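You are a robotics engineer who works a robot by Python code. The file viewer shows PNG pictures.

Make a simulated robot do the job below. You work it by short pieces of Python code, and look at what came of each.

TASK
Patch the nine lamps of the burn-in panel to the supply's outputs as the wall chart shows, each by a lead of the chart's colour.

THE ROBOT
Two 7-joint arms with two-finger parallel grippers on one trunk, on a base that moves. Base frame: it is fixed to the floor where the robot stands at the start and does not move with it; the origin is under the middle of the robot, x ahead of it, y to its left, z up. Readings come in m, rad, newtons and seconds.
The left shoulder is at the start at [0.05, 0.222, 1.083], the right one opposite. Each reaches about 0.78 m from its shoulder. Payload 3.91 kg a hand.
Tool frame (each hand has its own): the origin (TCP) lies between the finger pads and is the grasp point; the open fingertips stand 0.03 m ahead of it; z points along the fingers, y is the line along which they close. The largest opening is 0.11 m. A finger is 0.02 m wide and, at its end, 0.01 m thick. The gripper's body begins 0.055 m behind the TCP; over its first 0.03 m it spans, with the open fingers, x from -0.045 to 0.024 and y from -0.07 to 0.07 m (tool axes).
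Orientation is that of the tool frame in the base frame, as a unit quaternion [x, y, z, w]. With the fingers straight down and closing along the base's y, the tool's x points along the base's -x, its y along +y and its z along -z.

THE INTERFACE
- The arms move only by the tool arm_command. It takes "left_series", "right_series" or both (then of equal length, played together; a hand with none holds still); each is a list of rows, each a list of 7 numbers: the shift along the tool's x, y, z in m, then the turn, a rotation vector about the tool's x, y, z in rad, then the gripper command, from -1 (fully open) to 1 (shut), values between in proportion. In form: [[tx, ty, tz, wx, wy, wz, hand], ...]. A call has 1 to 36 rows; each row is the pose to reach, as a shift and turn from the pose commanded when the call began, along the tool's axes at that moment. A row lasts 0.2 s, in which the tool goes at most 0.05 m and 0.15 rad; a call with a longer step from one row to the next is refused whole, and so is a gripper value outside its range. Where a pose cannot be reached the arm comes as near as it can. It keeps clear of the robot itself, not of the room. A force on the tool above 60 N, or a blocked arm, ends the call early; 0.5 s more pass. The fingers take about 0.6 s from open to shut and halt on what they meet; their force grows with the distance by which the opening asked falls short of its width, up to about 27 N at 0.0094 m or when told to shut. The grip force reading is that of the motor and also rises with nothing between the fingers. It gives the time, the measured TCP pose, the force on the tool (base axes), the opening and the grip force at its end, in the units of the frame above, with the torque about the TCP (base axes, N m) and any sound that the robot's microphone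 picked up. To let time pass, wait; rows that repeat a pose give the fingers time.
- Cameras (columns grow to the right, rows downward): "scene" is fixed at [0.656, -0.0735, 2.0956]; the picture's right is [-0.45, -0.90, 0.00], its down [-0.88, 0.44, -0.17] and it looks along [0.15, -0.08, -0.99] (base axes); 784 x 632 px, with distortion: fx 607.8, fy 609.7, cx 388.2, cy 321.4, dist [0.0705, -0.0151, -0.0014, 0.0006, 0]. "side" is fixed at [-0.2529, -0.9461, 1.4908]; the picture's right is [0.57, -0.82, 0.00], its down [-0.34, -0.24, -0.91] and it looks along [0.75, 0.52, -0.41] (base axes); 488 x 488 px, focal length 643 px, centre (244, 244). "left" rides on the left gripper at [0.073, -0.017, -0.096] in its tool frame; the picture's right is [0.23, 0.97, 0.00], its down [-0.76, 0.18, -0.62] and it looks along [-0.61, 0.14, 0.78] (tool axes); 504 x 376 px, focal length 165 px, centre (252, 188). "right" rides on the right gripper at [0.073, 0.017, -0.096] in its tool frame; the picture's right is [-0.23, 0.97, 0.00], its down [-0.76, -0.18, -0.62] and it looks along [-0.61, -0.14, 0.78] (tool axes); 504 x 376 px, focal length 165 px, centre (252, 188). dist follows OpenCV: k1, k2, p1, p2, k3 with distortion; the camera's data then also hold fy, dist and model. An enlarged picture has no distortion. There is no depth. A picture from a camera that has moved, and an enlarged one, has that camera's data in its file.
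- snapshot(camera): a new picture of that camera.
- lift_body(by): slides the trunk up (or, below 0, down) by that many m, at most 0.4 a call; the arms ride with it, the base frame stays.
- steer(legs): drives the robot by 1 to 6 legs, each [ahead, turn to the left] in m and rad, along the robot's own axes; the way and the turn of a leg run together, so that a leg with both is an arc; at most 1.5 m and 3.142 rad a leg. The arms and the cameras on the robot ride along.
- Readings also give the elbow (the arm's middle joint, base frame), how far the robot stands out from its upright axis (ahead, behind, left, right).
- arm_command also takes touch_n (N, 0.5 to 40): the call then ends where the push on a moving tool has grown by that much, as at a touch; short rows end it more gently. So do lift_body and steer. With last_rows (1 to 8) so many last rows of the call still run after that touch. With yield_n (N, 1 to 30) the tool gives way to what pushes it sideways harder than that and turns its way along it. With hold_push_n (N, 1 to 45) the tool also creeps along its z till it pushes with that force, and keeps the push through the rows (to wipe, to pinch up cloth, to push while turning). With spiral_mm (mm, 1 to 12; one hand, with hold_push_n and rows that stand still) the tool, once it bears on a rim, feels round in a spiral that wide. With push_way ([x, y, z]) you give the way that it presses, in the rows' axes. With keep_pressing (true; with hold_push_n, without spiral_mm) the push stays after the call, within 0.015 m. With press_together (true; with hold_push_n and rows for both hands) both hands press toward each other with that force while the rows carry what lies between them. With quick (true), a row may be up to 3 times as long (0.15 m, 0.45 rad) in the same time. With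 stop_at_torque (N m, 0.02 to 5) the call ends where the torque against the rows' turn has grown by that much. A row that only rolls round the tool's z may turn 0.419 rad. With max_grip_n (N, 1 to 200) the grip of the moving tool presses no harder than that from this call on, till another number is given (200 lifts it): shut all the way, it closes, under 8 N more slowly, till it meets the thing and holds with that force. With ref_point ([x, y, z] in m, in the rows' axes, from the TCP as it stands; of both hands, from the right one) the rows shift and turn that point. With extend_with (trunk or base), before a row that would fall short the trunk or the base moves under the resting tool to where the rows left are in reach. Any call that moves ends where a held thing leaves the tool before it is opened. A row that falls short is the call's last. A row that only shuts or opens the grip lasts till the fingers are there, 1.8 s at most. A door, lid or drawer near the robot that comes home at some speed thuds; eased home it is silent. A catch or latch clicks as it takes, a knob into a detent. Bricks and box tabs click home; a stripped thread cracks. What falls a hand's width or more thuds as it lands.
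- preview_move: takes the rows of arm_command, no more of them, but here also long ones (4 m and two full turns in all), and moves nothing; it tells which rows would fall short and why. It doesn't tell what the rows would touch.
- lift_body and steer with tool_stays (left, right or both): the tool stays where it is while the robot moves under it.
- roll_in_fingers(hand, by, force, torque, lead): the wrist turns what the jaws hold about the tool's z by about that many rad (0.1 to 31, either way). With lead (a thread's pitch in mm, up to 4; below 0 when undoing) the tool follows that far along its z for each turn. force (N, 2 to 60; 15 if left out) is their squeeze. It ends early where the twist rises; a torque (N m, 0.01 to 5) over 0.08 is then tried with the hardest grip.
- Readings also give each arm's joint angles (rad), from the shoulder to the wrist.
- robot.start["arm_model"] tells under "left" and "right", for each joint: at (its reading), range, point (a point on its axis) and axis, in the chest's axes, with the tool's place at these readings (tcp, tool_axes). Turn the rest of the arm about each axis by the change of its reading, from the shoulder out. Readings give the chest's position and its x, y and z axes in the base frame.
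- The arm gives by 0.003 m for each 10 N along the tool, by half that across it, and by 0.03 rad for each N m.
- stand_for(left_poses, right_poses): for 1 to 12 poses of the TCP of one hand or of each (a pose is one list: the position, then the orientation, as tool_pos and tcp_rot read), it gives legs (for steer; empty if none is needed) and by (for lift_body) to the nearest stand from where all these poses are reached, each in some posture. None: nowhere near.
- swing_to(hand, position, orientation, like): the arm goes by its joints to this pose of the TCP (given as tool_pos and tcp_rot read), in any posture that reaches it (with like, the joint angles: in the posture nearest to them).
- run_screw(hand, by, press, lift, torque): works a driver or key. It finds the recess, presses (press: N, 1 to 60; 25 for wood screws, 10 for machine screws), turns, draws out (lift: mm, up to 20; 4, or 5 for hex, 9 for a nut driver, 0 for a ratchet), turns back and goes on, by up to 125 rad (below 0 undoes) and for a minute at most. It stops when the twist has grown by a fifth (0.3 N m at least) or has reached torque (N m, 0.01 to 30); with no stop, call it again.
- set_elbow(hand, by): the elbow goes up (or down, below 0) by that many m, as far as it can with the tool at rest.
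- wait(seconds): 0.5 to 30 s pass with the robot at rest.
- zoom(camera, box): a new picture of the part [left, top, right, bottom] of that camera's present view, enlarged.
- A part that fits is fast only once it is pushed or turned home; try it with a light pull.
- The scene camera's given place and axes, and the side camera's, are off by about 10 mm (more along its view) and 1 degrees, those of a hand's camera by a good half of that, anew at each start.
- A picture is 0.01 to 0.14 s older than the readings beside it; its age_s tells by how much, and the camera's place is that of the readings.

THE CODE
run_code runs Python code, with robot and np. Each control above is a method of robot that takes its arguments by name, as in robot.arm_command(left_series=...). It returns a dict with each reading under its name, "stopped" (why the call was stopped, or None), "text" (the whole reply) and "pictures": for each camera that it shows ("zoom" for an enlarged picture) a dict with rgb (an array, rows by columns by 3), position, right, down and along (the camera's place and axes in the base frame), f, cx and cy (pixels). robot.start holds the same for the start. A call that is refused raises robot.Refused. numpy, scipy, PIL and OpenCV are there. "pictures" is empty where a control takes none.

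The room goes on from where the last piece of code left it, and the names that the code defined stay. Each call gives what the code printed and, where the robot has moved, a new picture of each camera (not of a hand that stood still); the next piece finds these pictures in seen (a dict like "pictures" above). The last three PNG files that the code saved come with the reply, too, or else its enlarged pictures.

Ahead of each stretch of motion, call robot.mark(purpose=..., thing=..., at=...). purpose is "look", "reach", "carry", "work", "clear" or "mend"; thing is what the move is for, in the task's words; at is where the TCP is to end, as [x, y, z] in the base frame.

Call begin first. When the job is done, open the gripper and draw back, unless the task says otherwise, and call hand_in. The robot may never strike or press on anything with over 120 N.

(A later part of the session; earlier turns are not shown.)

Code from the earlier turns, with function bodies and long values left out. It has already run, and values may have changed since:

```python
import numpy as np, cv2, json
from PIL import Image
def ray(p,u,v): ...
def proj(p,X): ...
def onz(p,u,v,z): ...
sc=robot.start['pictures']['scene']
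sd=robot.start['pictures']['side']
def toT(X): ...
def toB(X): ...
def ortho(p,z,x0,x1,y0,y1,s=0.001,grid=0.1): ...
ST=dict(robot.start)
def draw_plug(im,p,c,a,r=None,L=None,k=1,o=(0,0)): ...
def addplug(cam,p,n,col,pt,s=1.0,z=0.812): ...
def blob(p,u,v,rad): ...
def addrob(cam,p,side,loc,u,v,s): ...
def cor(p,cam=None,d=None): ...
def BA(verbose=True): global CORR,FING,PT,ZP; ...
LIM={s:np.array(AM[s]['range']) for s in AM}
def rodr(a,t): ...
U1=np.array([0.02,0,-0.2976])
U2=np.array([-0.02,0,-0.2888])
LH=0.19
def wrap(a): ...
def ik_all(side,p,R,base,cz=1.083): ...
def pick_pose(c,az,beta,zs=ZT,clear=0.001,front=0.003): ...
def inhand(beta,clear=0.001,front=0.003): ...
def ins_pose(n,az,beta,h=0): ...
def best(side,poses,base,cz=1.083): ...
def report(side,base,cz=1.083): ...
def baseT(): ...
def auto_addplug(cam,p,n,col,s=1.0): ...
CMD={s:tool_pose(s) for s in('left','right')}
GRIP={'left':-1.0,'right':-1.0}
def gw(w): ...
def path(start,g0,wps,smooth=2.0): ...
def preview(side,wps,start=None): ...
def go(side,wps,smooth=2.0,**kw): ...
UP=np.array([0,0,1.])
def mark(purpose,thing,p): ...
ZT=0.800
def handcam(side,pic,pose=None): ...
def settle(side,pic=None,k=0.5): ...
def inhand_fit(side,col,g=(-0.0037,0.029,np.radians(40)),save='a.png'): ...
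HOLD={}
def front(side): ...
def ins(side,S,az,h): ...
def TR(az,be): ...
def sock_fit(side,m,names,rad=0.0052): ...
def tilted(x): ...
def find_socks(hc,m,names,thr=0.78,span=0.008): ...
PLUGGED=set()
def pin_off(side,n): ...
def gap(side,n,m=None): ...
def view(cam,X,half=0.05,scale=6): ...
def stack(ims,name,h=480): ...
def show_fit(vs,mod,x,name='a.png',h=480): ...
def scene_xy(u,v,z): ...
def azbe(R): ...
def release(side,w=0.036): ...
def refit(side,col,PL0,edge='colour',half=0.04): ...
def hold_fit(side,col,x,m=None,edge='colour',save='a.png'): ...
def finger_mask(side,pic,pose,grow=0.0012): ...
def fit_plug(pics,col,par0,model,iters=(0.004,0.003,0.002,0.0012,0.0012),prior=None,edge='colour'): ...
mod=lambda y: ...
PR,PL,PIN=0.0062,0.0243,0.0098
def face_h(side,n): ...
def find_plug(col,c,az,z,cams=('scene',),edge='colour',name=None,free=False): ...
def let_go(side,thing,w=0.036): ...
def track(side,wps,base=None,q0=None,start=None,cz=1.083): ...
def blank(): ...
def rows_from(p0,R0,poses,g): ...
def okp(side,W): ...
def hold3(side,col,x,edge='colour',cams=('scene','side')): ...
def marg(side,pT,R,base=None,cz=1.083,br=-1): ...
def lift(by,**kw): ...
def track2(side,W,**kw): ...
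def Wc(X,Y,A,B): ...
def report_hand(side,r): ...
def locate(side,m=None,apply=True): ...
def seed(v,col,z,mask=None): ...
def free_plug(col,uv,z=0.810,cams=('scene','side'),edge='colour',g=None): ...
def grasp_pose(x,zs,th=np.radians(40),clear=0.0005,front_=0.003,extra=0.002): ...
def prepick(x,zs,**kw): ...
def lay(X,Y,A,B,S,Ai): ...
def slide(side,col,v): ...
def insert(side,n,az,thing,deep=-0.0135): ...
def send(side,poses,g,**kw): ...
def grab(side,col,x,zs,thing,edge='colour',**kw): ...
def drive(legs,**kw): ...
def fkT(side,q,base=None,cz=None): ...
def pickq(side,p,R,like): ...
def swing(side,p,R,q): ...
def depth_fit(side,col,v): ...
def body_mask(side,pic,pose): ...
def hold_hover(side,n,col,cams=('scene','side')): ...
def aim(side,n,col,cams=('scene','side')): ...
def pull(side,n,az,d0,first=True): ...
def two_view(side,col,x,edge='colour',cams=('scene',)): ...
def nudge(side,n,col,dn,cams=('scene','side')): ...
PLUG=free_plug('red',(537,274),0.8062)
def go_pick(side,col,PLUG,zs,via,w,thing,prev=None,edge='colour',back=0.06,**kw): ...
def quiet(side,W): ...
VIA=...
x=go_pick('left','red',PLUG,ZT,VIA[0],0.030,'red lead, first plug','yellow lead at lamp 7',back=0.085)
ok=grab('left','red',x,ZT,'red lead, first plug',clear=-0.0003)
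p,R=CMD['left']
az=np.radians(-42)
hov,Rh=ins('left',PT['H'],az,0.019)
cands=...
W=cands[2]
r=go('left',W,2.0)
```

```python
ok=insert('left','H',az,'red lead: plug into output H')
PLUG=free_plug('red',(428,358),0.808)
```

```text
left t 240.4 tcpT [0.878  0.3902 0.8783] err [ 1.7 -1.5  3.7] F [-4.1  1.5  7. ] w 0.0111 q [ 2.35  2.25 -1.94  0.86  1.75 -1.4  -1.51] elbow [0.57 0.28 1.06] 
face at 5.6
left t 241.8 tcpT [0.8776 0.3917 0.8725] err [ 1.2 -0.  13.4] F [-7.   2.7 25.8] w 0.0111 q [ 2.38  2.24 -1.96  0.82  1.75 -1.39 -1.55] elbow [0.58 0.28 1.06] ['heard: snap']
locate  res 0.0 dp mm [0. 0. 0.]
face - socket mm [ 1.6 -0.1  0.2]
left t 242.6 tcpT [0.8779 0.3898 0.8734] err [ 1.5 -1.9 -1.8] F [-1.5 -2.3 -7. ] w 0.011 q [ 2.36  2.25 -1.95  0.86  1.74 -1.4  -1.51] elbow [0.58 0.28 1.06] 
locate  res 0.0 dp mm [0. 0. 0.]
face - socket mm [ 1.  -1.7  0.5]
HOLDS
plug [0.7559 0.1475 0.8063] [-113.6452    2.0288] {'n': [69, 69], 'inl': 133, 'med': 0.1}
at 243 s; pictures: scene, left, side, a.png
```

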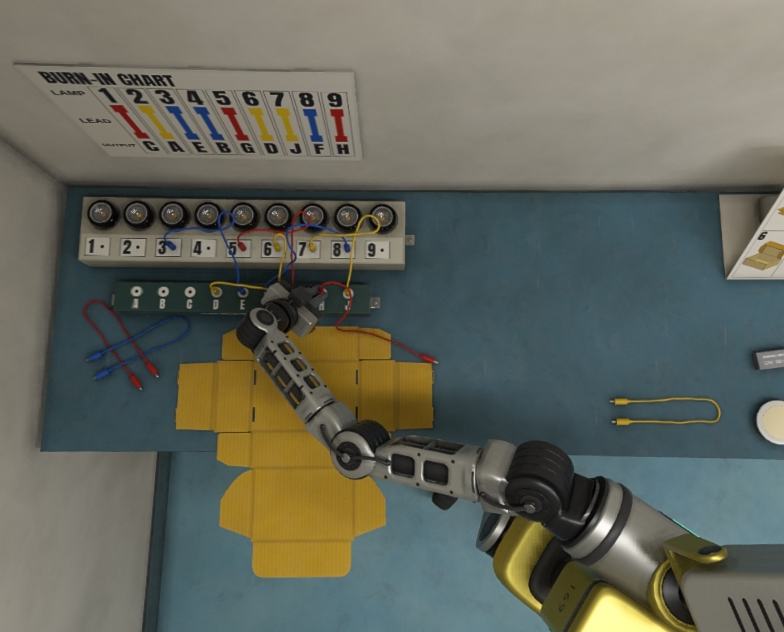

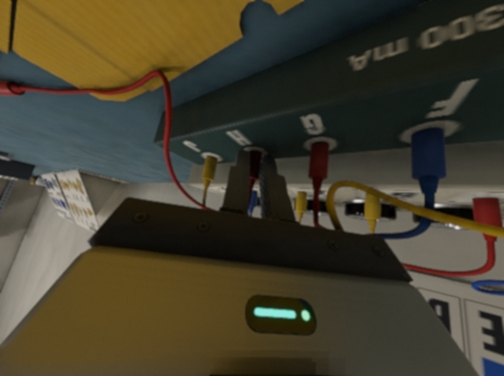

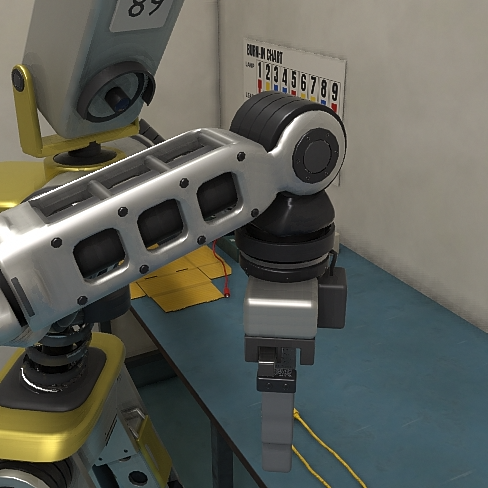

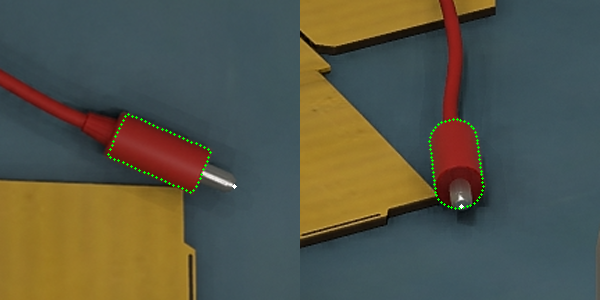

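```python
PLUG[2]=ZT+PR;PLUG[4]=0
for via in ([([0.79,0.33,0.96],TR(180,-10)),([0.77,0.22,0.94],TR(228,25))],[([0.80,0.36,0.95],TR(175,-20)),([0.79,0.24,0.92],TR(220,15))],[([0.80,0.28,0.95],TR(190,5))]):
    x=go_pick('left','red',PLUG,0.8022,via,0.025,'red lead, second plug','red lead at output H',clear=0.0)
    if x is not None or GRIP['left']<0.9: break
```

```text
24 rows; step 1 : every row is in reach
26 rows; step 1 : every row is in reach
left t 243.5 tcpT [0.8788 0.3901 0.8736] err [ 2.5 -1.5  0.2] F [-0.4 -0.1  0.2] w 0.0253 q [ 2.36  2.25 -1.95  0.86  1.74 -1.39 -1.51] elbow [0.58 0.28 1.06] 
left t 248.8 tcpT [0.7701 0.1708 0.8559] err [ 3.1 -2.3  0.3] F [ 0.1  0.4 -0.4] w 0.0253 q [ 2.03  2.14 -2.4   1.46  2.15 -1.54  1.01] elbow [0.58 0.3  1.11] 
plug [0.7537 0.1482 0.8062] [-114.1302    0.    ] moved mm [-2.2  0.7] {'n': [70], 'inl': 66, 'med': 0.11}
at 249 s; pictures: scene, left, side, a.png
```

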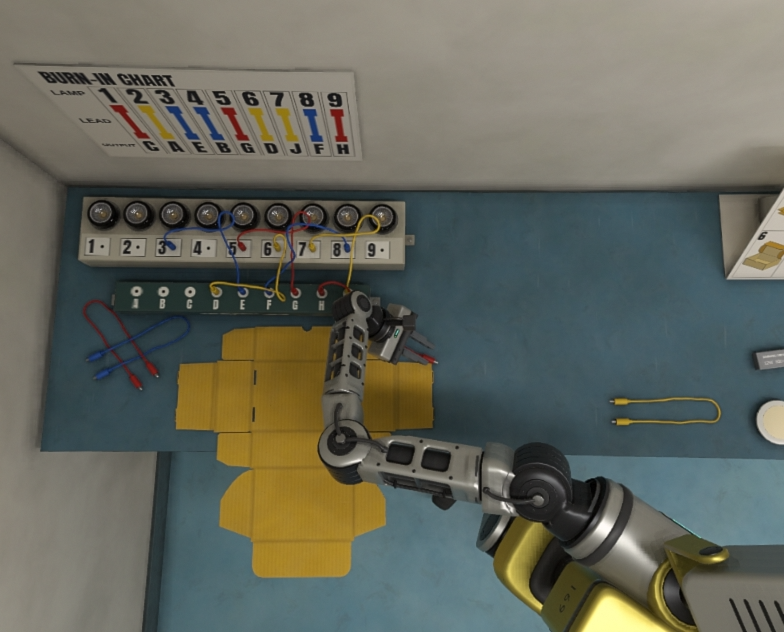

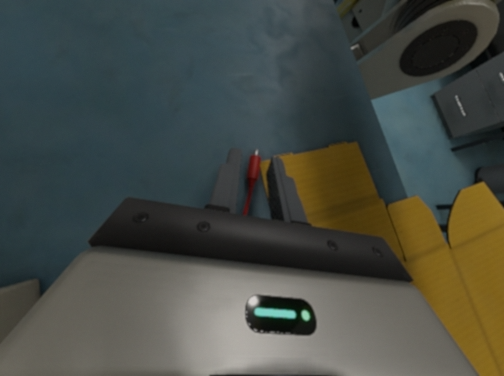

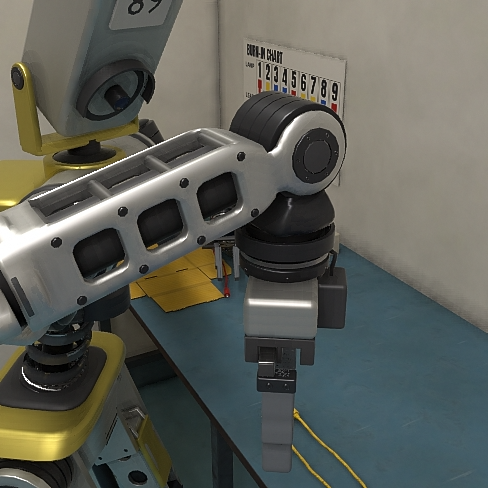

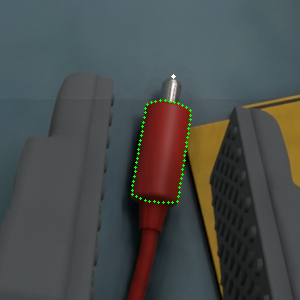

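```python
ok=grab('left','red',x,0.8022,'red lead, second plug',clear=0.0)
p,R=CMD['left'];c,th=HOLD['left'];print('n',c@[np.cos(th),0,-np.sin(th)])
v=view('side',toB(x[:3]),0.022);k=500/v['rgb'].shape[0];im=cv2.resize(np.clip(v['rgb']*1.5,0,255).astype(np.uint8),None,fx=k,fy=k,interpolation=cv2.INTER_CUBIC)
w=ST['left_grip_width']/2
for sy in(-1,1):
    q=proj(v,p+np.array([[-0.01,sy*w,0.03],[0.01,sy*w,0.03],[0.01,sy*(w+0.01),0.03],[-0.01,sy*(w+0.01),0.03]])@R.T)*k;cv2.polylines(im,[q.astype(np.int32)],True,(0,255,255),1)
draw_plug(im,v,p+R@c,R@front('left')[1],k=k);Image.fromarray(im).save('b.png')
```

```text
left t 250.3 tcpT [0.762  0.1669 0.83  ] err [0.1 0.3 0.9] F [0.  0.8 3.9] w 0.0113 q [ 2.08  2.15 -2.5   1.43  2.14 -1.48  0.96] elbow [0.57 0.3  1.1 ] 
hold [-0.0047  0.      0.0305] 39.0 shift mm [-0.1  0.3 -1.2] dtilt -1.0 {'n': [30, 43, 53], 'inl': 94, 'med': 0.17}
n -0.02283841919660622
at 250 s; pictures: scene, left, side, a.png, b.png
```

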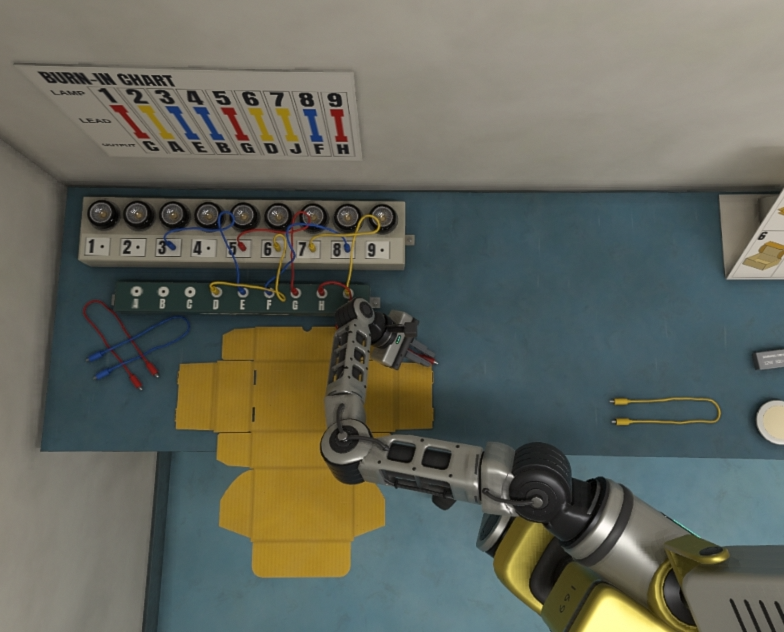

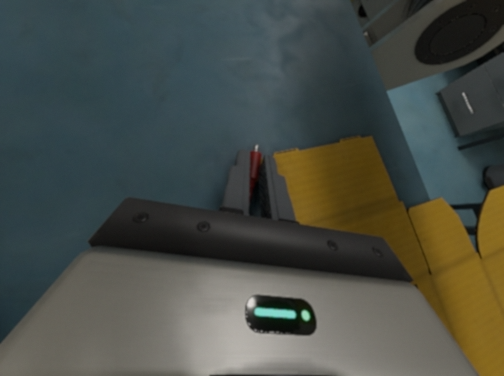

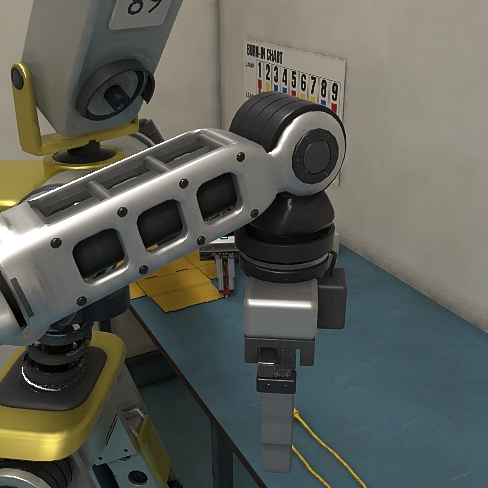

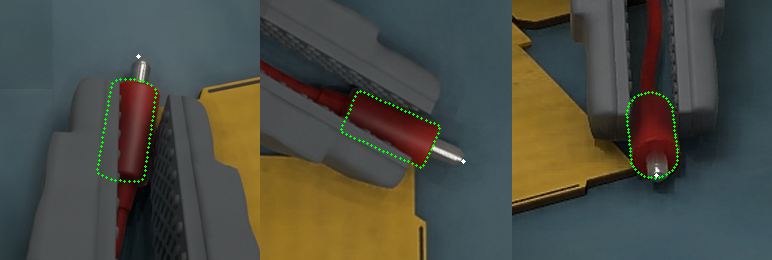

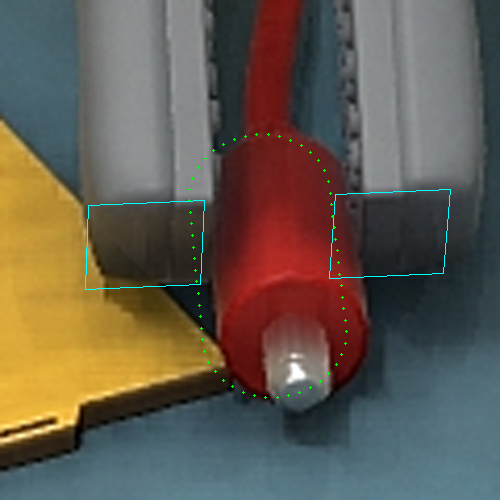

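```python
HOLD['left']=(c-0.0005*np.array([np.cos(th),0,-np.sin(th)]),np.radians(39.7))
A,B=azbe(R);az=np.radians(22);hov,Rh=ins('left',PT['9'],az,0.019)
for via in ([([0.80,0.16,0.94],TR(A-15,10)),([0.88,0.20,0.98],TR(208,-32))],[([0.82,0.15,0.92],TR(A-15,5)),([0.89,0.20,0.97],TR(208,-35))]):
    W=[(p+0.04*UP,R,None,0.6)]+[(toB(a),b,None,1) for a,b in via]+[(hov-0.04*Rh[:,2]+0.015*UP,Rh,None,0.7),(hov,Rh,None,0.35)]
    if okp('left',W) and okp('left',W+[(ins('left',PT['9'],az,-0.014)[0],Rh,None,0.4)]):
        mark('carry','red lead to lamp 9',hov);r=go('left',W)
        if not r.get('stopped'): settle('left',robot.snapshot(camera='left')['pictures']['left'],k=0.7);m,obs=aim('left','9','red')
        break
```

```text
20 rows; step 1 : every row is in reach
22 rows; step 1 : every row is in reach
left t 254.7 tcpT [0.9631 0.2396 0.9036] err [ 1.   0.9 -2.8] F [-0.6 -0.2  0.8] w 0.0113 q [ 1.7   1.98 -2.11  1.83  0.67 -0.84  1.29] elbow [0.61 0.31 1.16] 
locate 9 res 0.1 dp mm [ 0.  -0.3 -1.9]
hover fit mm [-0.3 -0.   0. ] dtilt 0.2 n -23.6 {'n': [39, 21, 0], 'inl': 56, 'med': 0.06}
tip - socket mm [0.8 0.8 6.3] axis [-0.0009  0.0007 -1.    ]
at 255 s; pictures: scene, left, side, a.png
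```

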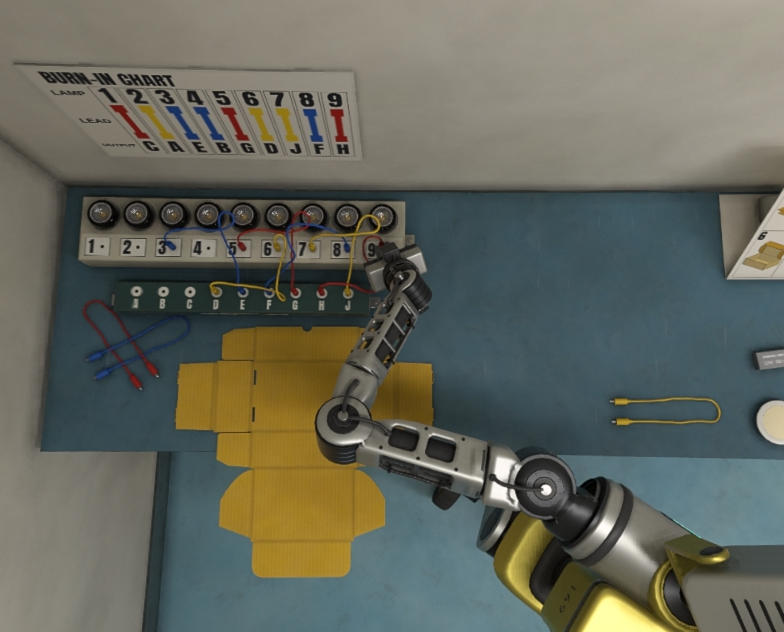

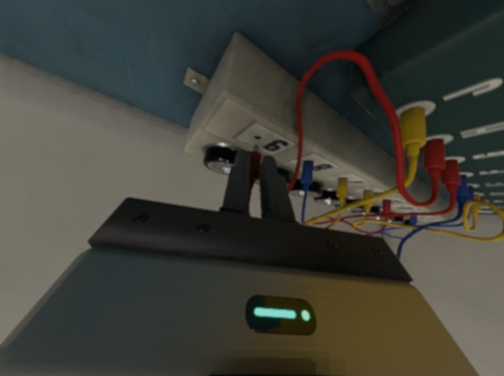

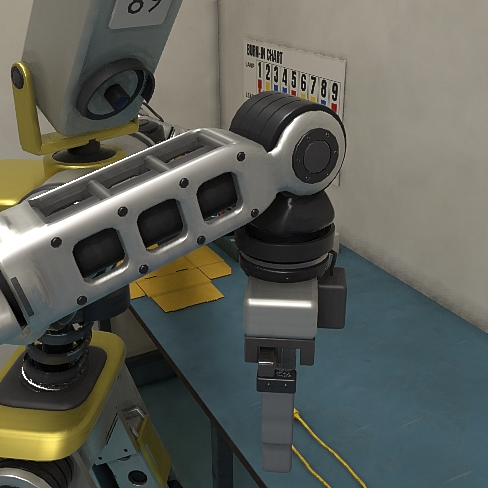

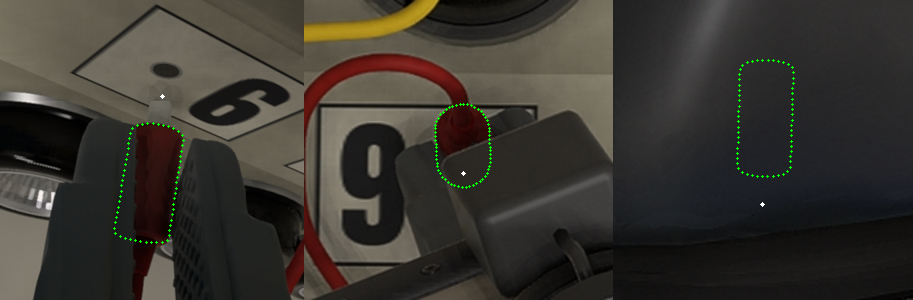

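```python
ok=insert('left','9',az,'red lead: plug into lamp 9')
cS=cor(sc,'scene');cD=cor(sd,'side')
def vplane(c,pts):
    ds=[ray(c,*q)[1] for q in pts];d=np.mean([x[:2]/np.linalg.norm(x[:2]) for x in ds],0);return toT(c['position'])[:2],toT([*d,0])[:2]
o1,d1=vplane(cS,[(5,146),(30,162),(55,178)]);o2,d2=vplane(cD,[(216,20),(218,80),(220,140)])
t=np.linalg.solve(np.c_[d1,-d2],o2-o1);print('room corner',o1+t[0]*d1)
print('skirting',[toT(onz(cS,u,v,z)) for u,v,z in((157,460,0.12),(143,625,0.12),(171,460,0),(158,625,0))])
print('table left',toT(onz(cS,41,451,0.8)),toT(onz(cS,66,186,0.8)))
LP={n:free_plug(col,uv,0.8062,('scene',)) for n,col,uv in(('R3a','red',(138,382)),('R3b','red',(153,370)),('B3a','blue',(94,358)),('B3b','blue',(102,375)))}
now=cor(robot.snapshot(camera='scene')['pictures']['scene'],'scene')
Image.fromarray(ortho(now,0.801,0.25,1.15,0.2,1.05,0.0012)).save('a.png')
```

```text
left t 256.3 tcpT [0.9616 0.2388 0.8933] err [-0.4  0.1  4.3] F [0.8 0.1 4.6] w 0.0113 q [ 1.73  1.98 -2.17  1.83  0.62 -0.82  1.32] elbow [0.61 0.3  1.16] 
face at 6.4
left t 257.9 tcpT [0.9622 0.2397 0.8855] err [ 0.1  1.  12. ] F [-2.7  2.9 18.9] w 0.0114 q [ 1.74  1.96 -2.22  1.81  0.57 -0.8   1.38] elbow [0.61 0.3  1.16] ['heard: snap']
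locate  res 0.0 dp mm [0. 0. 0.]
face - socket mm [ 0.8  1.4 -0.9]
left t 258.6 tcpT [0.9616 0.239  0.8874] err [-0.4  0.4 -1.2] F [ 2.7  0.  -7.5] w 0.0113 q [ 1.72  1.96 -2.18  1.81  0.64 -0.8   1.33] elbow [0.61 0.3  1.16] 
locate  res 0.0 dp mm [0. 0. 0.]
face - socket mm [-0.6  0.1  0.2]
CHECK pull
room corner [1.1511 0.9689]
skirting [array([0.5134, 0.9686, 0.12  ]), array([0.0359, 0.9724, 0.12  ]), array([0.5071, 0.9668, 0.    ]), array([0.0004, 0.97  , 0.    ])]
table left [0.5676 0.9537 0.8   ] [1.1448 0.9536 0.8   ]
plug [0.7082 0.7693 0.8077] [-141.0708   -1.8264] {'n': [66], 'inl': 61, 'med': 0.11}
plug [0.7349 0.737  0.8078] [-141.259     0.7104] {'n': [67], 'inl': 62, 'med': 0.12}
plug [0.763 0.858 0.807] [116.9436   2.347 ] {'n': [72], 'inl': 68, 'med': 0.06}
plug [0.7257 0.8398 0.807 ] [118.5834   2.5749] {'n': [72], 'inl': 68, 'med': 0.06}
at 259 s; pictures: scene, left, side, a.png
```

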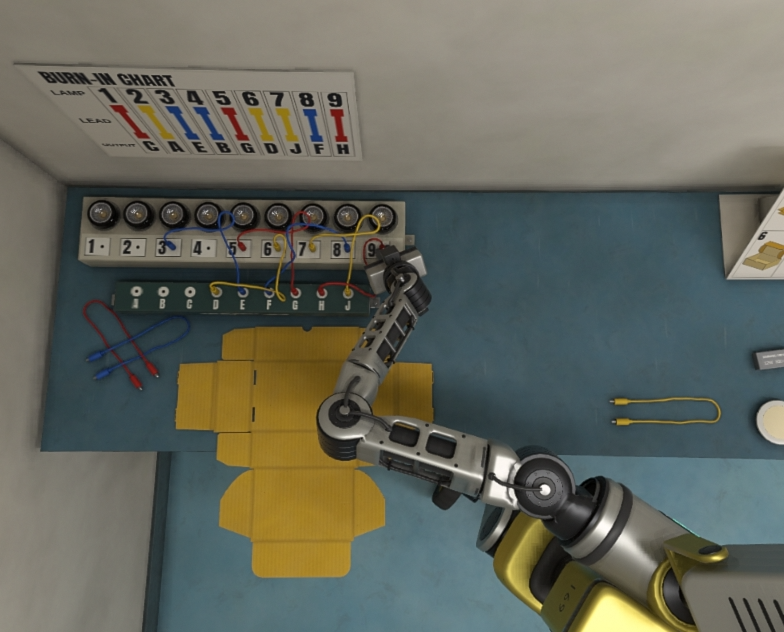

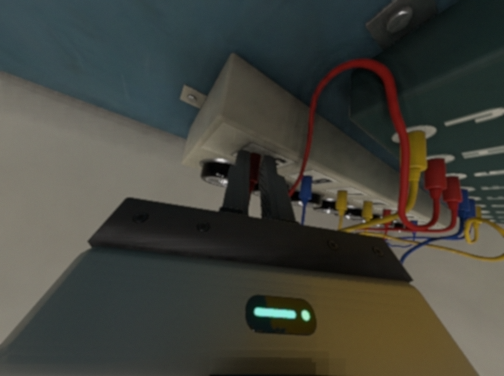

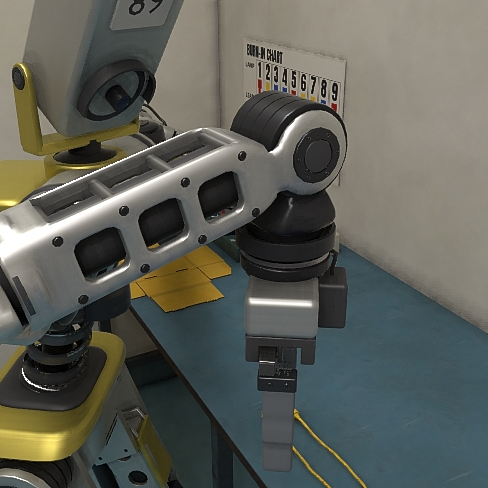

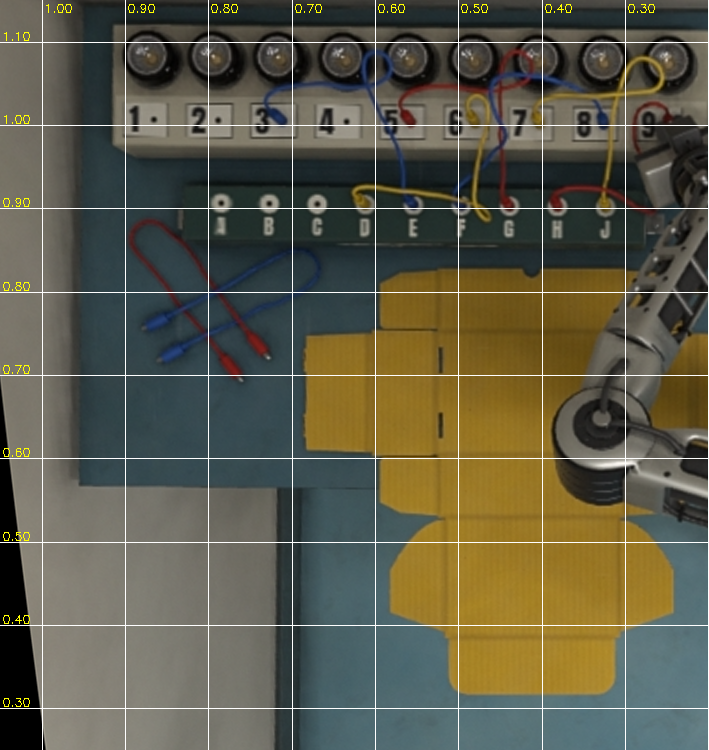

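```python
import inspect
print(baseT(),ST['chest position'],toT(CMD['left'][0]),azbe(CMD['left'][1]))
```

```text
(0.36733677985450885, -0.142805532687358, np.float64(-0.5995534956881963)) [0.2656, -0.2937, 1.1869] [0.962  0.2387 0.8886] (np.float64(202.0), np.float64(-39.939657403605736))
at 259 s; pictures: none, as the robot has not moved
```

```python
from PIL import Image
s=robot.snapshot(camera='scene')['pictures']['scene']['rgb']
Image.fromarray(s).resize((1568,1264),Image.LANCZOS).save('scene_now.png')
```

```text
at 259 s; pictures: scene_now.png
```

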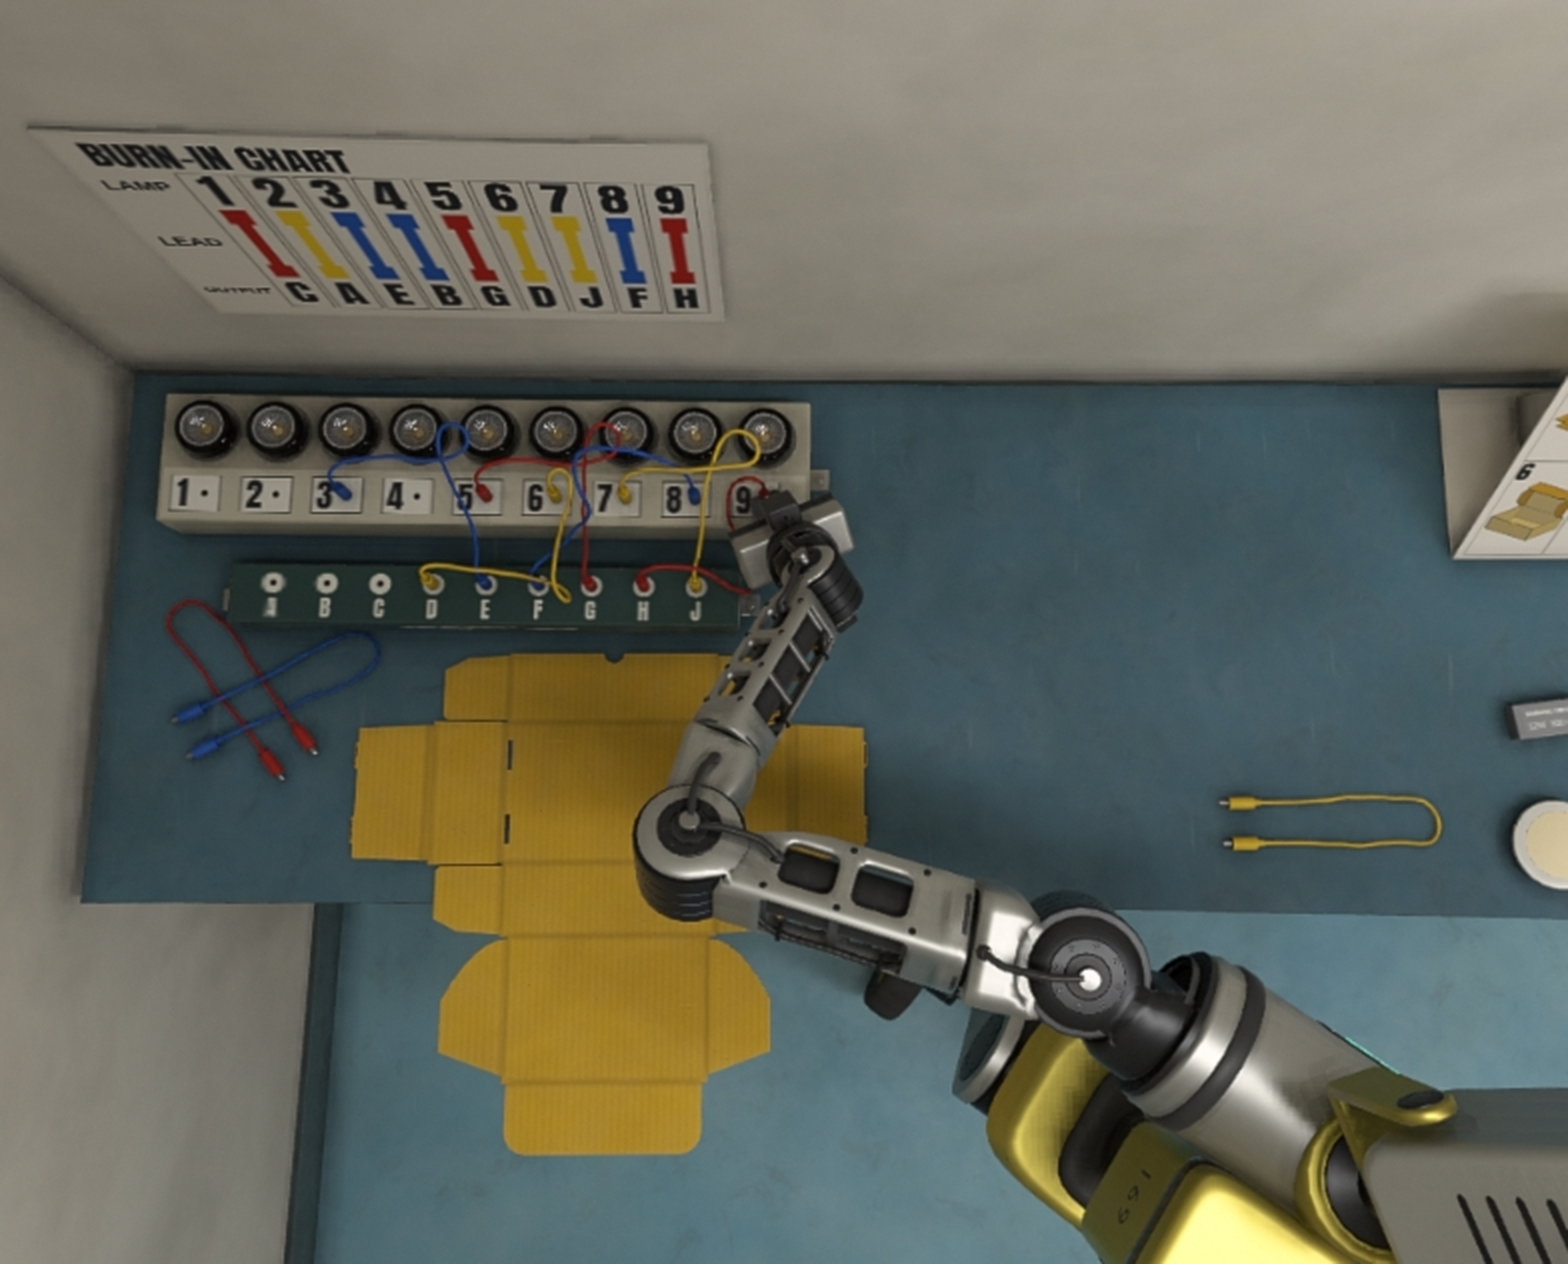

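```python
print(LIM['left'].round(2),LH)
Ya=free_plug('yellow',(620,422),z=ZT+PR,cams=('scene',))
Yb=free_plug('yellow',(620,401),z=ZT+PR,cams=('scene',))
```

```text
[[-1.15  2.97]
 [-0.4   2.57]
 [-2.57  2.57]
 [ 0.03  2.51]
 [-2.86  2.86]
 [-2.01  2.01]
 [-3.    3.  ]] 0.19
plug [ 0.6252 -0.2541  0.8077] [90.9642  1.0649] {'n': [64], 'inl': 58, 'med': 0.19}
plug [ 0.6668 -0.2532  0.8075] [91.3984 -0.6179] {'n': [62], 'inl': 59, 'med': 0.16}
at 259 s; pictures: a.png
```

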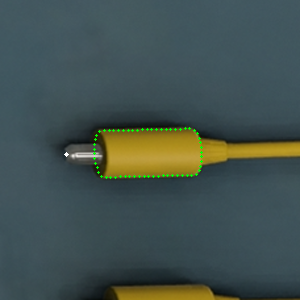

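```python
print(U1,U2,robot.start['left_joint angles'])
Ya[2]=Yb[2]=ZT+PR;Ya[4]=Yb[4]=0
p,R=CMD['left'];pre,Rk=prepick(Yb,ZT,clear=-0.0003)
print(toT(pre),azbe(Rk))
r=robot.preview_move(left_series=rows_from(*CMD['left'],[(p-0.05*R[:,2],R)],1));print(r)
```

```text
[ 0.02    0.     -0.2976] [-0.02    0.     -0.2888] [1.628, 0.054, -1.285, 1.492, 1.607, -1.864, 1.45]
[ 0.6675 -0.2811  0.8531] (np.float64(91.39842423227952), np.float64(49.99999999999999))
{'stopped': None, 'text': 'every row is in reach', 'every row is in reach': '', 'pictures': {}}
at 259 s; pictures: scene, side
```

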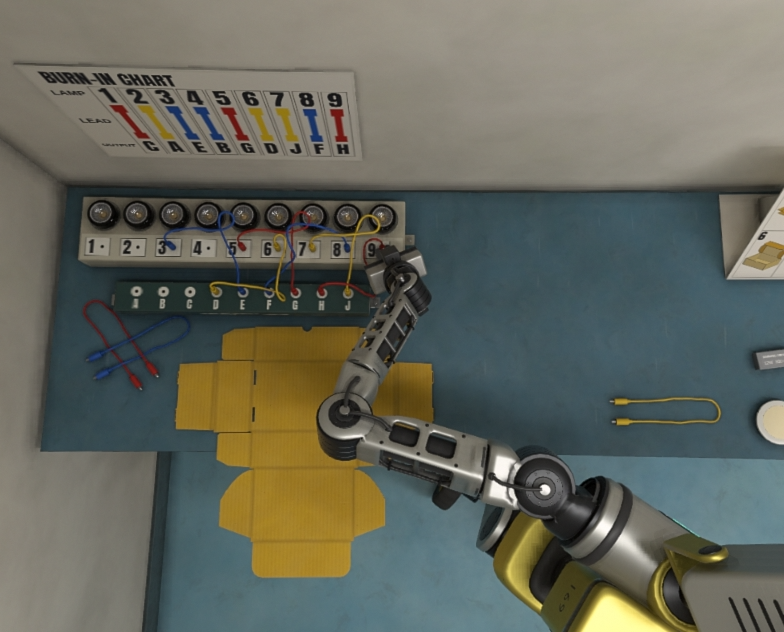

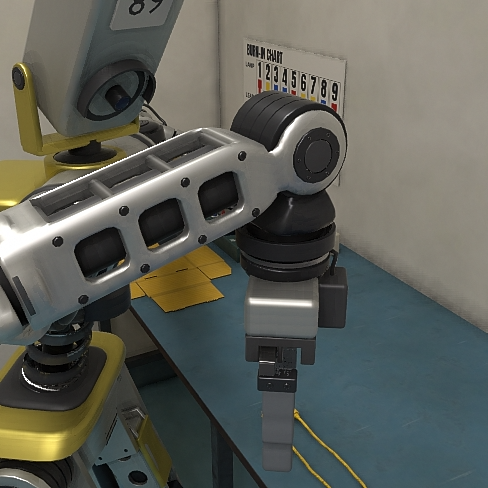

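```python
blank()
card=np.array([scene_xy(u/2,v/2,0.802)[:2] for u,v in [(433,905),(433,925),(500,940),(460,965),(440,1005),(440,1050),(503,1082),(504,1140),(520,1154),(685,1154),(701,1140),(703,1082),(770,1050),(770,1005),(750,965),(712,940),(780,925),(780,905)]])
print(card.round(3))
cp_=np.vstack([np.linspace(a,b,12) for a,b in zip(card[:-1],card[1:])])
def body_clear(X,Y,h):
    c,s=np.cos(h),np.sin(h);d=cp_-[X,Y];a=d@[c,s];l=np.abs(d@[-s,c])
    def rect(x0,x1,y0,y1): return np.hypot(np.maximum(np.maximum(x0-a,a-x1),0),np.maximum(np.maximum(y0-l,l-y1),0)).min()
    return min(rect(-0.135,0.06,0,0.18),rect(0,0.08,0.08,0.16))
def shoulder(b): return np.array([b[0]+0.05*np.cos(b[2])-0.2222*np.sin(b[2]),b[1]+0.05*np.sin(b[2])+0.2222*np.cos(b[2])])
def elbow_maxY(pB,R,b,cz):
    S=np.r_[shoulder(b),cz];W=toT(pB-LH*R[:,2]);d=np.linalg.norm(W-S);L1,L2=np.linalg.norm(U1),np.linalg.norm(U2)
    if d>L1+L2: return d,np.nan
    t=(d*d+L1*L1-L2*L2)/(2*d);r=np.sqrt(max(L1*L1-t*t,0));u=(W-S)/d
    return d,S[1]+t*u[1]+r*np.sqrt(1-u[1]**2)
def insP(n,az,h=0): return ins('left',PT[n],np.radians(az),h)
B3a=np.array([0.763,0.858,ZT+PR,np.radians(117),0]);R3b=np.array([0.735,0.737,ZT+PR,np.radians(-141),0]);R3a=np.array([0.708,0.769,ZT+PR,np.radians(-141),0])
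NEED={'1@20':insP(1,20),'1@30':insP(1,30),'2@20':insP(2,20),'4@0':insP(4,0),'A-30':insP('A',-30),'A0':insP('A',0),'C-30':insP('C',-30),'B3a':grasp_pose(B3a,ZT),'R3a':grasp_pose(R3a,ZT),'R3b':grasp_pose(R3b,ZT)}
print('       ',list(NEED))
for hd in(-10,-20,-30,-40):
  for sy in(0.58,0.62,0.66,0.70):
    h=np.radians(hd);Y=sy-(0.05*np.sin(h)+0.2222*np.cos(h));X=0.05
    while body_clear(X+0.004,Y,h)>0.03: X+=0.004
    b=(X,Y,h);out=[]
    for k,(p,R) in NEED.items():
        d,e=elbow_maxY(p,R,b,1.10);out.append('%.2f/%.2f'%(d,e))
    print(hd,'c',round(X,3),round(Y,3),'sh',shoulder(b).round(3),' '.join(out))
```

```text
[[0.561 0.594]
 [0.541 0.593]
 [0.525 0.523]
 [0.501 0.563]
 [0.461 0.581]
 [0.417 0.579]
 [0.386 0.513]
 [0.331 0.51 ]
 [0.318 0.493]
 [0.317 0.327]
 [0.33  0.311]
 [0.385 0.31 ]
 [0.415 0.241]
 [0.459 0.241]
 [0.499 0.262]
 [0.524 0.302]
 [0.539 0.231]
 [0.56  0.231]]
Traceback (most recent call last):
  File "code109", line 17, in <module>
    NEED={'1@20':insP(1,20),'1@30':insP(1,30),'2@20':insP(2,20),'4@0':insP(4,0),'A-30':insP('A',-30),'A0':insP('A',0),'C-30':insP('C',-30),'B3a':grasp_pose(B3a,ZT),'R3a':grasp_pose(R3a,ZT),'R3b':grasp_pose(R3b,ZT)}
                 ~~~~^^^^^^
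  File "code109", line 15, in insP
    def insP(n,az,h=0): return ins('left',PT[n],np.radians(az),h)
                                          ~~^^^
KeyError: 1
at 259 s; pictures: none, as the robot has not moved
```

```python
print({k:toT(v).round(4) for k,v in PT.items()},PLUGGED)
def insP(n,az,h=0): return ins('left',PT[str(n)],np.radians(az),h)
B3a=np.array([0.763,0.858,ZT+PR,np.radians(117),0]);R3b=np.array([0.735,0.737,ZT+PR,np.radians(-141),0]);R3a=np.array([0.708,0.769,ZT+PR,np.radians(-141),0])
NEED={'1@20':insP(1,20),'1@30':insP(1,30),'2@20':insP(2,20),'4@0':insP(4,0),'A-30':insP('A',-30),'A0':insP('A',0),'C-30':insP('C',-30),'B3a':grasp_pose(B3a,ZT),'R3a':grasp_pose(R3a,ZT),'R3b':grasp_pose(R3b,ZT)}
print('       ',list(NEED))
for hd in(-10,-20,-30,-40):
  for sy in(0.58,0.62,0.66,0.70):
    h=np.radians(hd);Y=sy-(0.05*np.sin(h)+0.2222*np.cos(h));X=0.05
    while body_clear(X+0.004,Y,h)>0.03: X+=0.004
    b=(X,Y,h);out=[]
    for k,(p,R) in NEED.items():
        d,e=elbow_maxY(p,R,b,1.10);out.append('%.2f/%.2f'%(d,e))
    print(hd,'c',round(X,3),round(Y,3),'sh',shoulder(b).round(3),' '.join(out))
```

```text
{'B1a': array([ 0.7057, -0.1063,  0.8061]), 'B1b': array([ 0.6714, -0.099 ,  0.8065]), 'B2a': array([0.7819, 0.0353, 0.8062]), 'B2b': array([ 0.7948, -0.0087,  0.8065]), 'R1a': array([ 0.9434, -0.0943,  0.8064]), 'R1b': array([ 0.9841, -0.0843,  0.8064]), 'R2a': array([0.6296, 0.0932, 0.8064]), 'R2b': array([0.6798, 0.0932, 0.8065]), 'Y1a': array([ 1.0487, -0.0481,  0.8063]), 'Y1b': array([ 1.0898, -0.054 ,  0.8064]), 'Y2a': array([ 0.6252, -0.2543,  0.8064]), 'Y2b': array([ 0.6669, -0.2533,  0.8064]), 'Y3a': array([ 0.8208, -0.1314,  0.8064]), 'Y3b': array([ 0.7868, -0.1567,  0.8063]), 'cb1': array([0.6109, 0.1387, 0.8019]), 'cb2': array([0.7469, 0.1385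, 0.8025]), 'scr': array([1.0232, 0.1862, 0.8031]), '1': array([0.99  , 0.8391, 0.8548]), 'A': array([0.8974, 0.768 , 0.8399]), '2': array([0.9893, 0.7652, 0.8548]), 'B': array([0.8968, 0.712 , 0.8399]), '3': array([0.9885, 0.6912, 0.8548]), 'C': array([0.8962, 0.6561, 0.8399]), '4': array([0.9878, 0.6173, 0.8548]), 'D': array([0.8956, 0.6002, 0.8399]), '5': array([0.987 , 0.5433, 0.8548]), 'E': array([0.8951, 0.5442, 0.8399]), '6': array([0.9863, 0.4694, 0.8548]), 'F': array([0.8945, 0.4883, 0.8399]), '7': array([0.9855, 0.3955, 0.8548]), 'G': array([0.8939, 0.4323, 0.8399]), '8': array([0.9848, 0.3215, 0.8548]), 'H': array([0.8933, 0.3764, 0.8399]), '9': array([0.984 , 0.2476, 0.8548]), 'J': array([0.8928, 0.3205, 0.8399])} {'G', 'D', '5', '8', 'J', 'F', 'E', 'H', '9', '3', '7', '6'}
        ['1@20', '1@30', '2@20', '4@0', 'A-30', 'A0', 'C-30', 'B3a', 'R3a', 'R3b']
-10 c 0.182 0.37 sh [0.27 0.58] 0.62/nan 0.63/nan 0.60/nan 0.58/0.65 0.57/0.77 0.52/0.80 0.53/0.78 0.60/nan 0.66/nan 0.67/nan
-10 c 0.19 0.41 sh [0.278 0.62 ] 0.60/nan 0.61/nan 0.59/0.69 0.57/0.69 0.55/0.83 0.50/0.84 0.51/0.82 0.59/0.68 0.63/nan 0.64/nan
-10 c 0.202 0.45 sh [0.29 0.66] 0.58/0.77 0.59/0.72 0.57/0.76 0.56/0.73 0.52/0.88 0.48/0.88 0.49/0.85 0.57/0.76 0.61/nan 0.62/nan
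-10 c 0.222 0.49 sh [0.31 0.7 ] 0.55/0.84 0.56/0.82 0.55/0.82 0.54/0.77 0.49/0.93 0.45/0.92 0.47/0.89 0.55/0.81 0.57/0.85 0.59/nan
-20 c 0.162 0.388 sh [0.285 0.58 ] 0.61/nan 0.61/nan 0.59/0.66 0.56/0.68 0.56/0.79 0.51/0.81 0.51/0.79 0.59/nan 0.64/nan 0.65/nan
-20 c 0.174 0.428 sh [0.297 0.62 ] 0.59/0.73 0.59/nan 0.57/0.74 0.55/0.72 0.53/0.85 0.49/0.85 0.49/0.83 0.57/0.74 0.62/nan 0.63/nan
-20 c 0.194 0.468 sh [0.317 0.66 ] 0.56/0.82 0.56/0.80 0.54/0.80 0.53/0.76 0.50/0.90 0.46/0.90 0.47/0.87 0.54/0.80 0.58/0.81 0.60/nan
-20 c 0.226 0.508 sh [0.349 0.7  ] 0.52/0.88 0.52/0.87 0.51/0.86 0.50/0.81 0.45/0.95 0.42/0.94 0.43/0.91 0.51/0.85 0.54/0.90 0.55/0.87
-30 c 0.142 0.413 sh [0.296 0.58 ] 0.60/nan 0.60/nan 0.58/0.71 0.55/0.70 0.55/0.81 0.50/0.82 0.50/0.80 0.58/0.70 0.63/nan 0.64/nan
-30 c 0.166 0.453 sh [0.32 0.62] 0.56/0.79 0.57/0.77 0.54/0.78 0.53/0.75 0.51/0.87 0.46/0.87 0.47/0.85 0.55/0.77 0.59/nan 0.61/nan
-30 c 0.19 0.493 sh [0.344 0.66 ] 0.53/0.85 0.53/0.83 0.52/0.83 0.50/0.79 0.47/0.91 0.43/0.91 0.44/0.89 0.52/0.82 0.56/0.85 0.57/0.82
-30 c 0.234 0.533 sh [0.388 0.7  ] 0.48/0.91 0.48/0.90 0.47/0.88 0.47/0.83 0.42/0.97 0.38/0.96 0.39/0.93 0.47/0.88 0.50/0.93 0.52/0.91
-40 c 0.13 0.442 sh [0.311 0.58 ] 0.58/0.71 0.59/0.69 0.56/0.73 0.54/0.72 0.54/0.82 0.49/0.83 0.49/0.81 0.56/0.73 0.62/nan 0.63/nan
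-40 c 0.162 0.482 sh [0.343 0.62 ] 0.54/0.81 0.55/0.80 0.52/0.80 0.50/0.77 0.49/0.88 0.44/0.88 0.45/0.86 0.53/0.80 0.57/0.80 0.59/0.76
-40 c 0.194 0.522 sh [0.375 0.66 ] 0.50/0.88 0.50/0.86 0.49/0.85 0.47/0.81 0.44/0.93 0.40/0.92 0.41/0.90 0.49/0.85 0.53/0.88 0.54/0.86
-40 c 0.254 0.562 sh [0.435 0.7  ] 0.43/0.94 0.44/0.93 0.42/0.91 0.42/0.86 0.37/0.98 0.33/0.97 0.35/0.95 0.43/0.91 0.46/0.96 0.48/0.94
at 259 s; pictures: none, as the robot has not moved
```

```python
blank()
p,R=CMD['left'];pre,Rk=prepick(Yb,ZT,clear=-0.0003)
def Wpick(via,pre,Rk,back=0.06,pk=None):
    p,R=CMD['left']
    return [(p-back*R[:,2]+0.01*UP,R,None,0.6)]+[(toB(a),b,None,1) for a,b in via]+[(pre+0.04*UP,Rk,None,1),(pre,Rk,None,0.5)]+([(pk,Rk,None,0.4)] if pk is not None else [])
pk=grasp_pose(Yb,ZT,clear=-0.0003)[0]
cands={'a':[([0.86,0.15,1.02],TR(180,-25)),([0.76,-0.15,0.98],TR(125,20))],
       'b':[([0.86,0.15,1.02],TR(180,-30)),([0.78,-0.12,0.97],TR(130,0)),([0.70,-0.25,0.93],TR(100,35))],
       'c':[([0.87,0.16,1.01],TR(185,-25)),([0.80,-0.10,0.97],TR(150,10))]}
for k,via in cands.items():
    W=Wpick(via,pre,Rk,pk=pk);print(k,quiet('left',W));track2('left',W)
```

```text
a (True, 26, 'h')
cost 1.9 min margin 0.14 end q [ 1.4  -0.15 -2.25  1.17  1.98 -1.73  0.31] elbow [ 0.74 -0.2   1.13]
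b (True, 26, 'h')
cost 2.6 min margin 0.07 end q [ 1.4  -0.15 -2.25  1.17  1.98 -1.73  0.31] elbow [ 0.74 -0.2   1.13]
c (True, 26, 'h')
cost 1.9 min margin 0.2 end q [ 1.4  -0.15 -2.25  1.17  1.98 -1.73  0.31] elbow [ 0.74 -0.2   1.13]
at 259 s; pictures: scene, side
```

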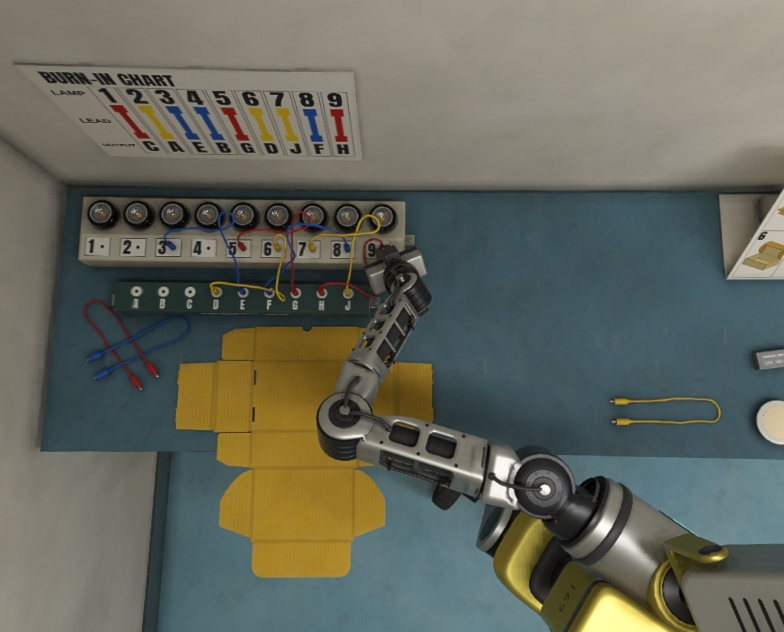

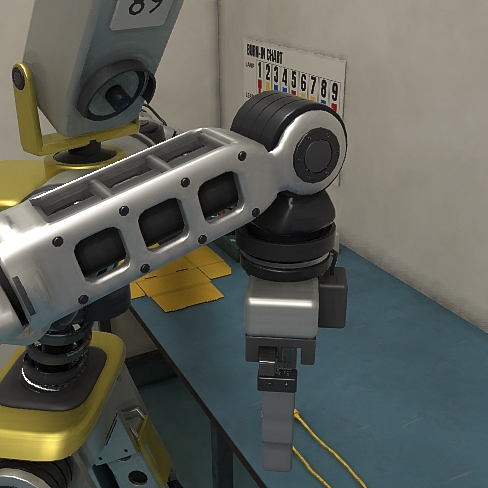

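```python
q_before=np.array(ST['left_joint angles']);start_before=CMD['left']
x=go_pick('left','yellow',Yb,ZT,cands['c'],0.027,'yellow lead for lamp 2',prev='red lead at lamp 9',back=0.07,clear=-0.0003)
print(x)
```

```text
24 rows; step 1 : every row is in reach
26 rows; step 1 : every row is in reach
left t 259.4 tcpT [0.9621 0.2388 0.8898] err [0.  0.1 3. ] F [ 0.1 -0.2  0.5] w 0.0274 q [ 1.72  1.97 -2.17  1.81  0.64 -0.8   1.33] elbow [0.61 0.3  1.16] 
left t 264.5 tcpT [ 0.6668 -0.2823  0.856 ] err [-0.7 -1.2  2.9] F [ 0.2 -0.4  0.1] w 0.0274 q [ 1.39 -0.11 -2.09  1.2   1.9  -1.86  0.36] elbow [ 0.74 -0.19  1.12] 
plug [ 0.6652 -0.2549  0.8062] [91.051  0.   ] moved mm [-1.6 -1.7] {'n': [72], 'inl': 67, 'med': 0.13}
[ 0.6652 -0.2549  0.8062  1.5891  0.    ]
at 265 s; pictures: scene, left, side, a.png
```

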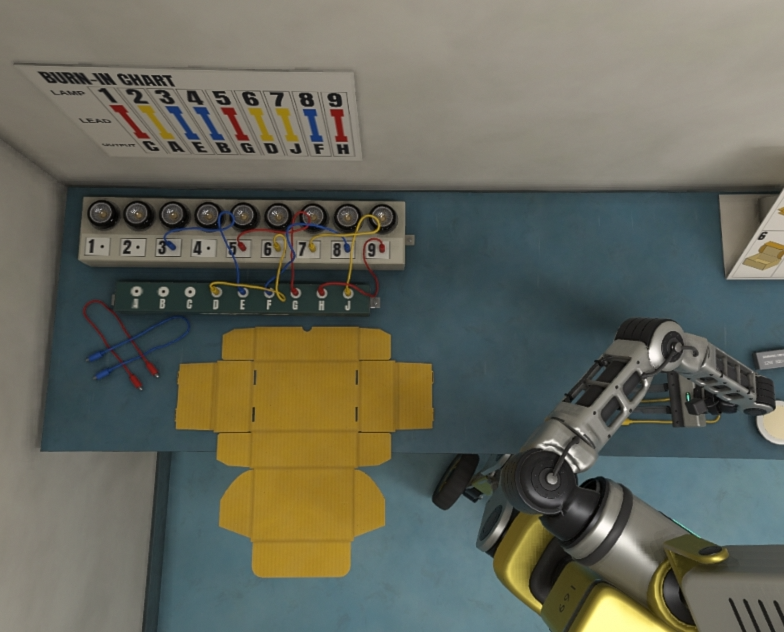

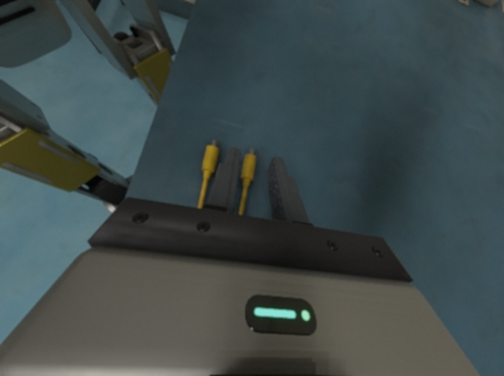

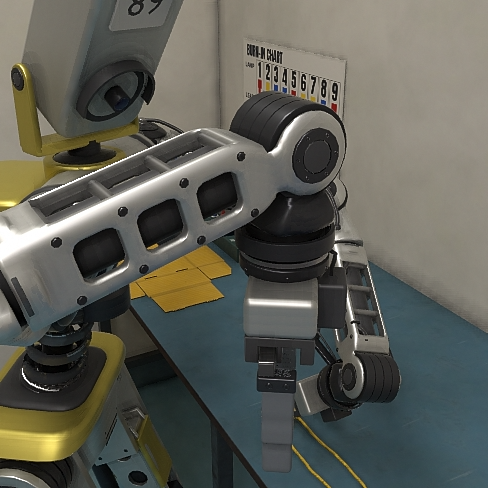

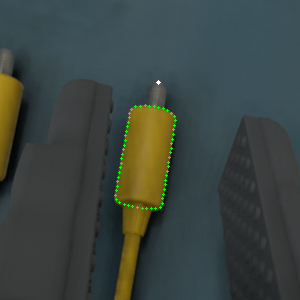

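```python
ok=grab('left','yellow',x,ZT,'yellow lead for lamp 2',clear=-0.0003);print(ok,ST['chest position'])
```

```text
left t 266.0 tcpT [ 0.6663 -0.2743  0.8284] err [0.7 0.9 1.8] F [ 0.5 -0.1 -0.3] w 0.0115 q [ 1.34 -0.12 -2.14  1.16  1.87 -1.81  0.34] elbow [ 0.74 -0.19  1.11] 
hold [-0.0034  0.      0.0293] 39.8 shift mm [ 0.5  0.1 -0.1] dtilt -0.2 {'n': [38, 6, 0], 'inl': 42, 'med': 0.08}
True [0.2647, -0.2928, 1.1847]
at 266 s; pictures: scene, left, side, a.png
```

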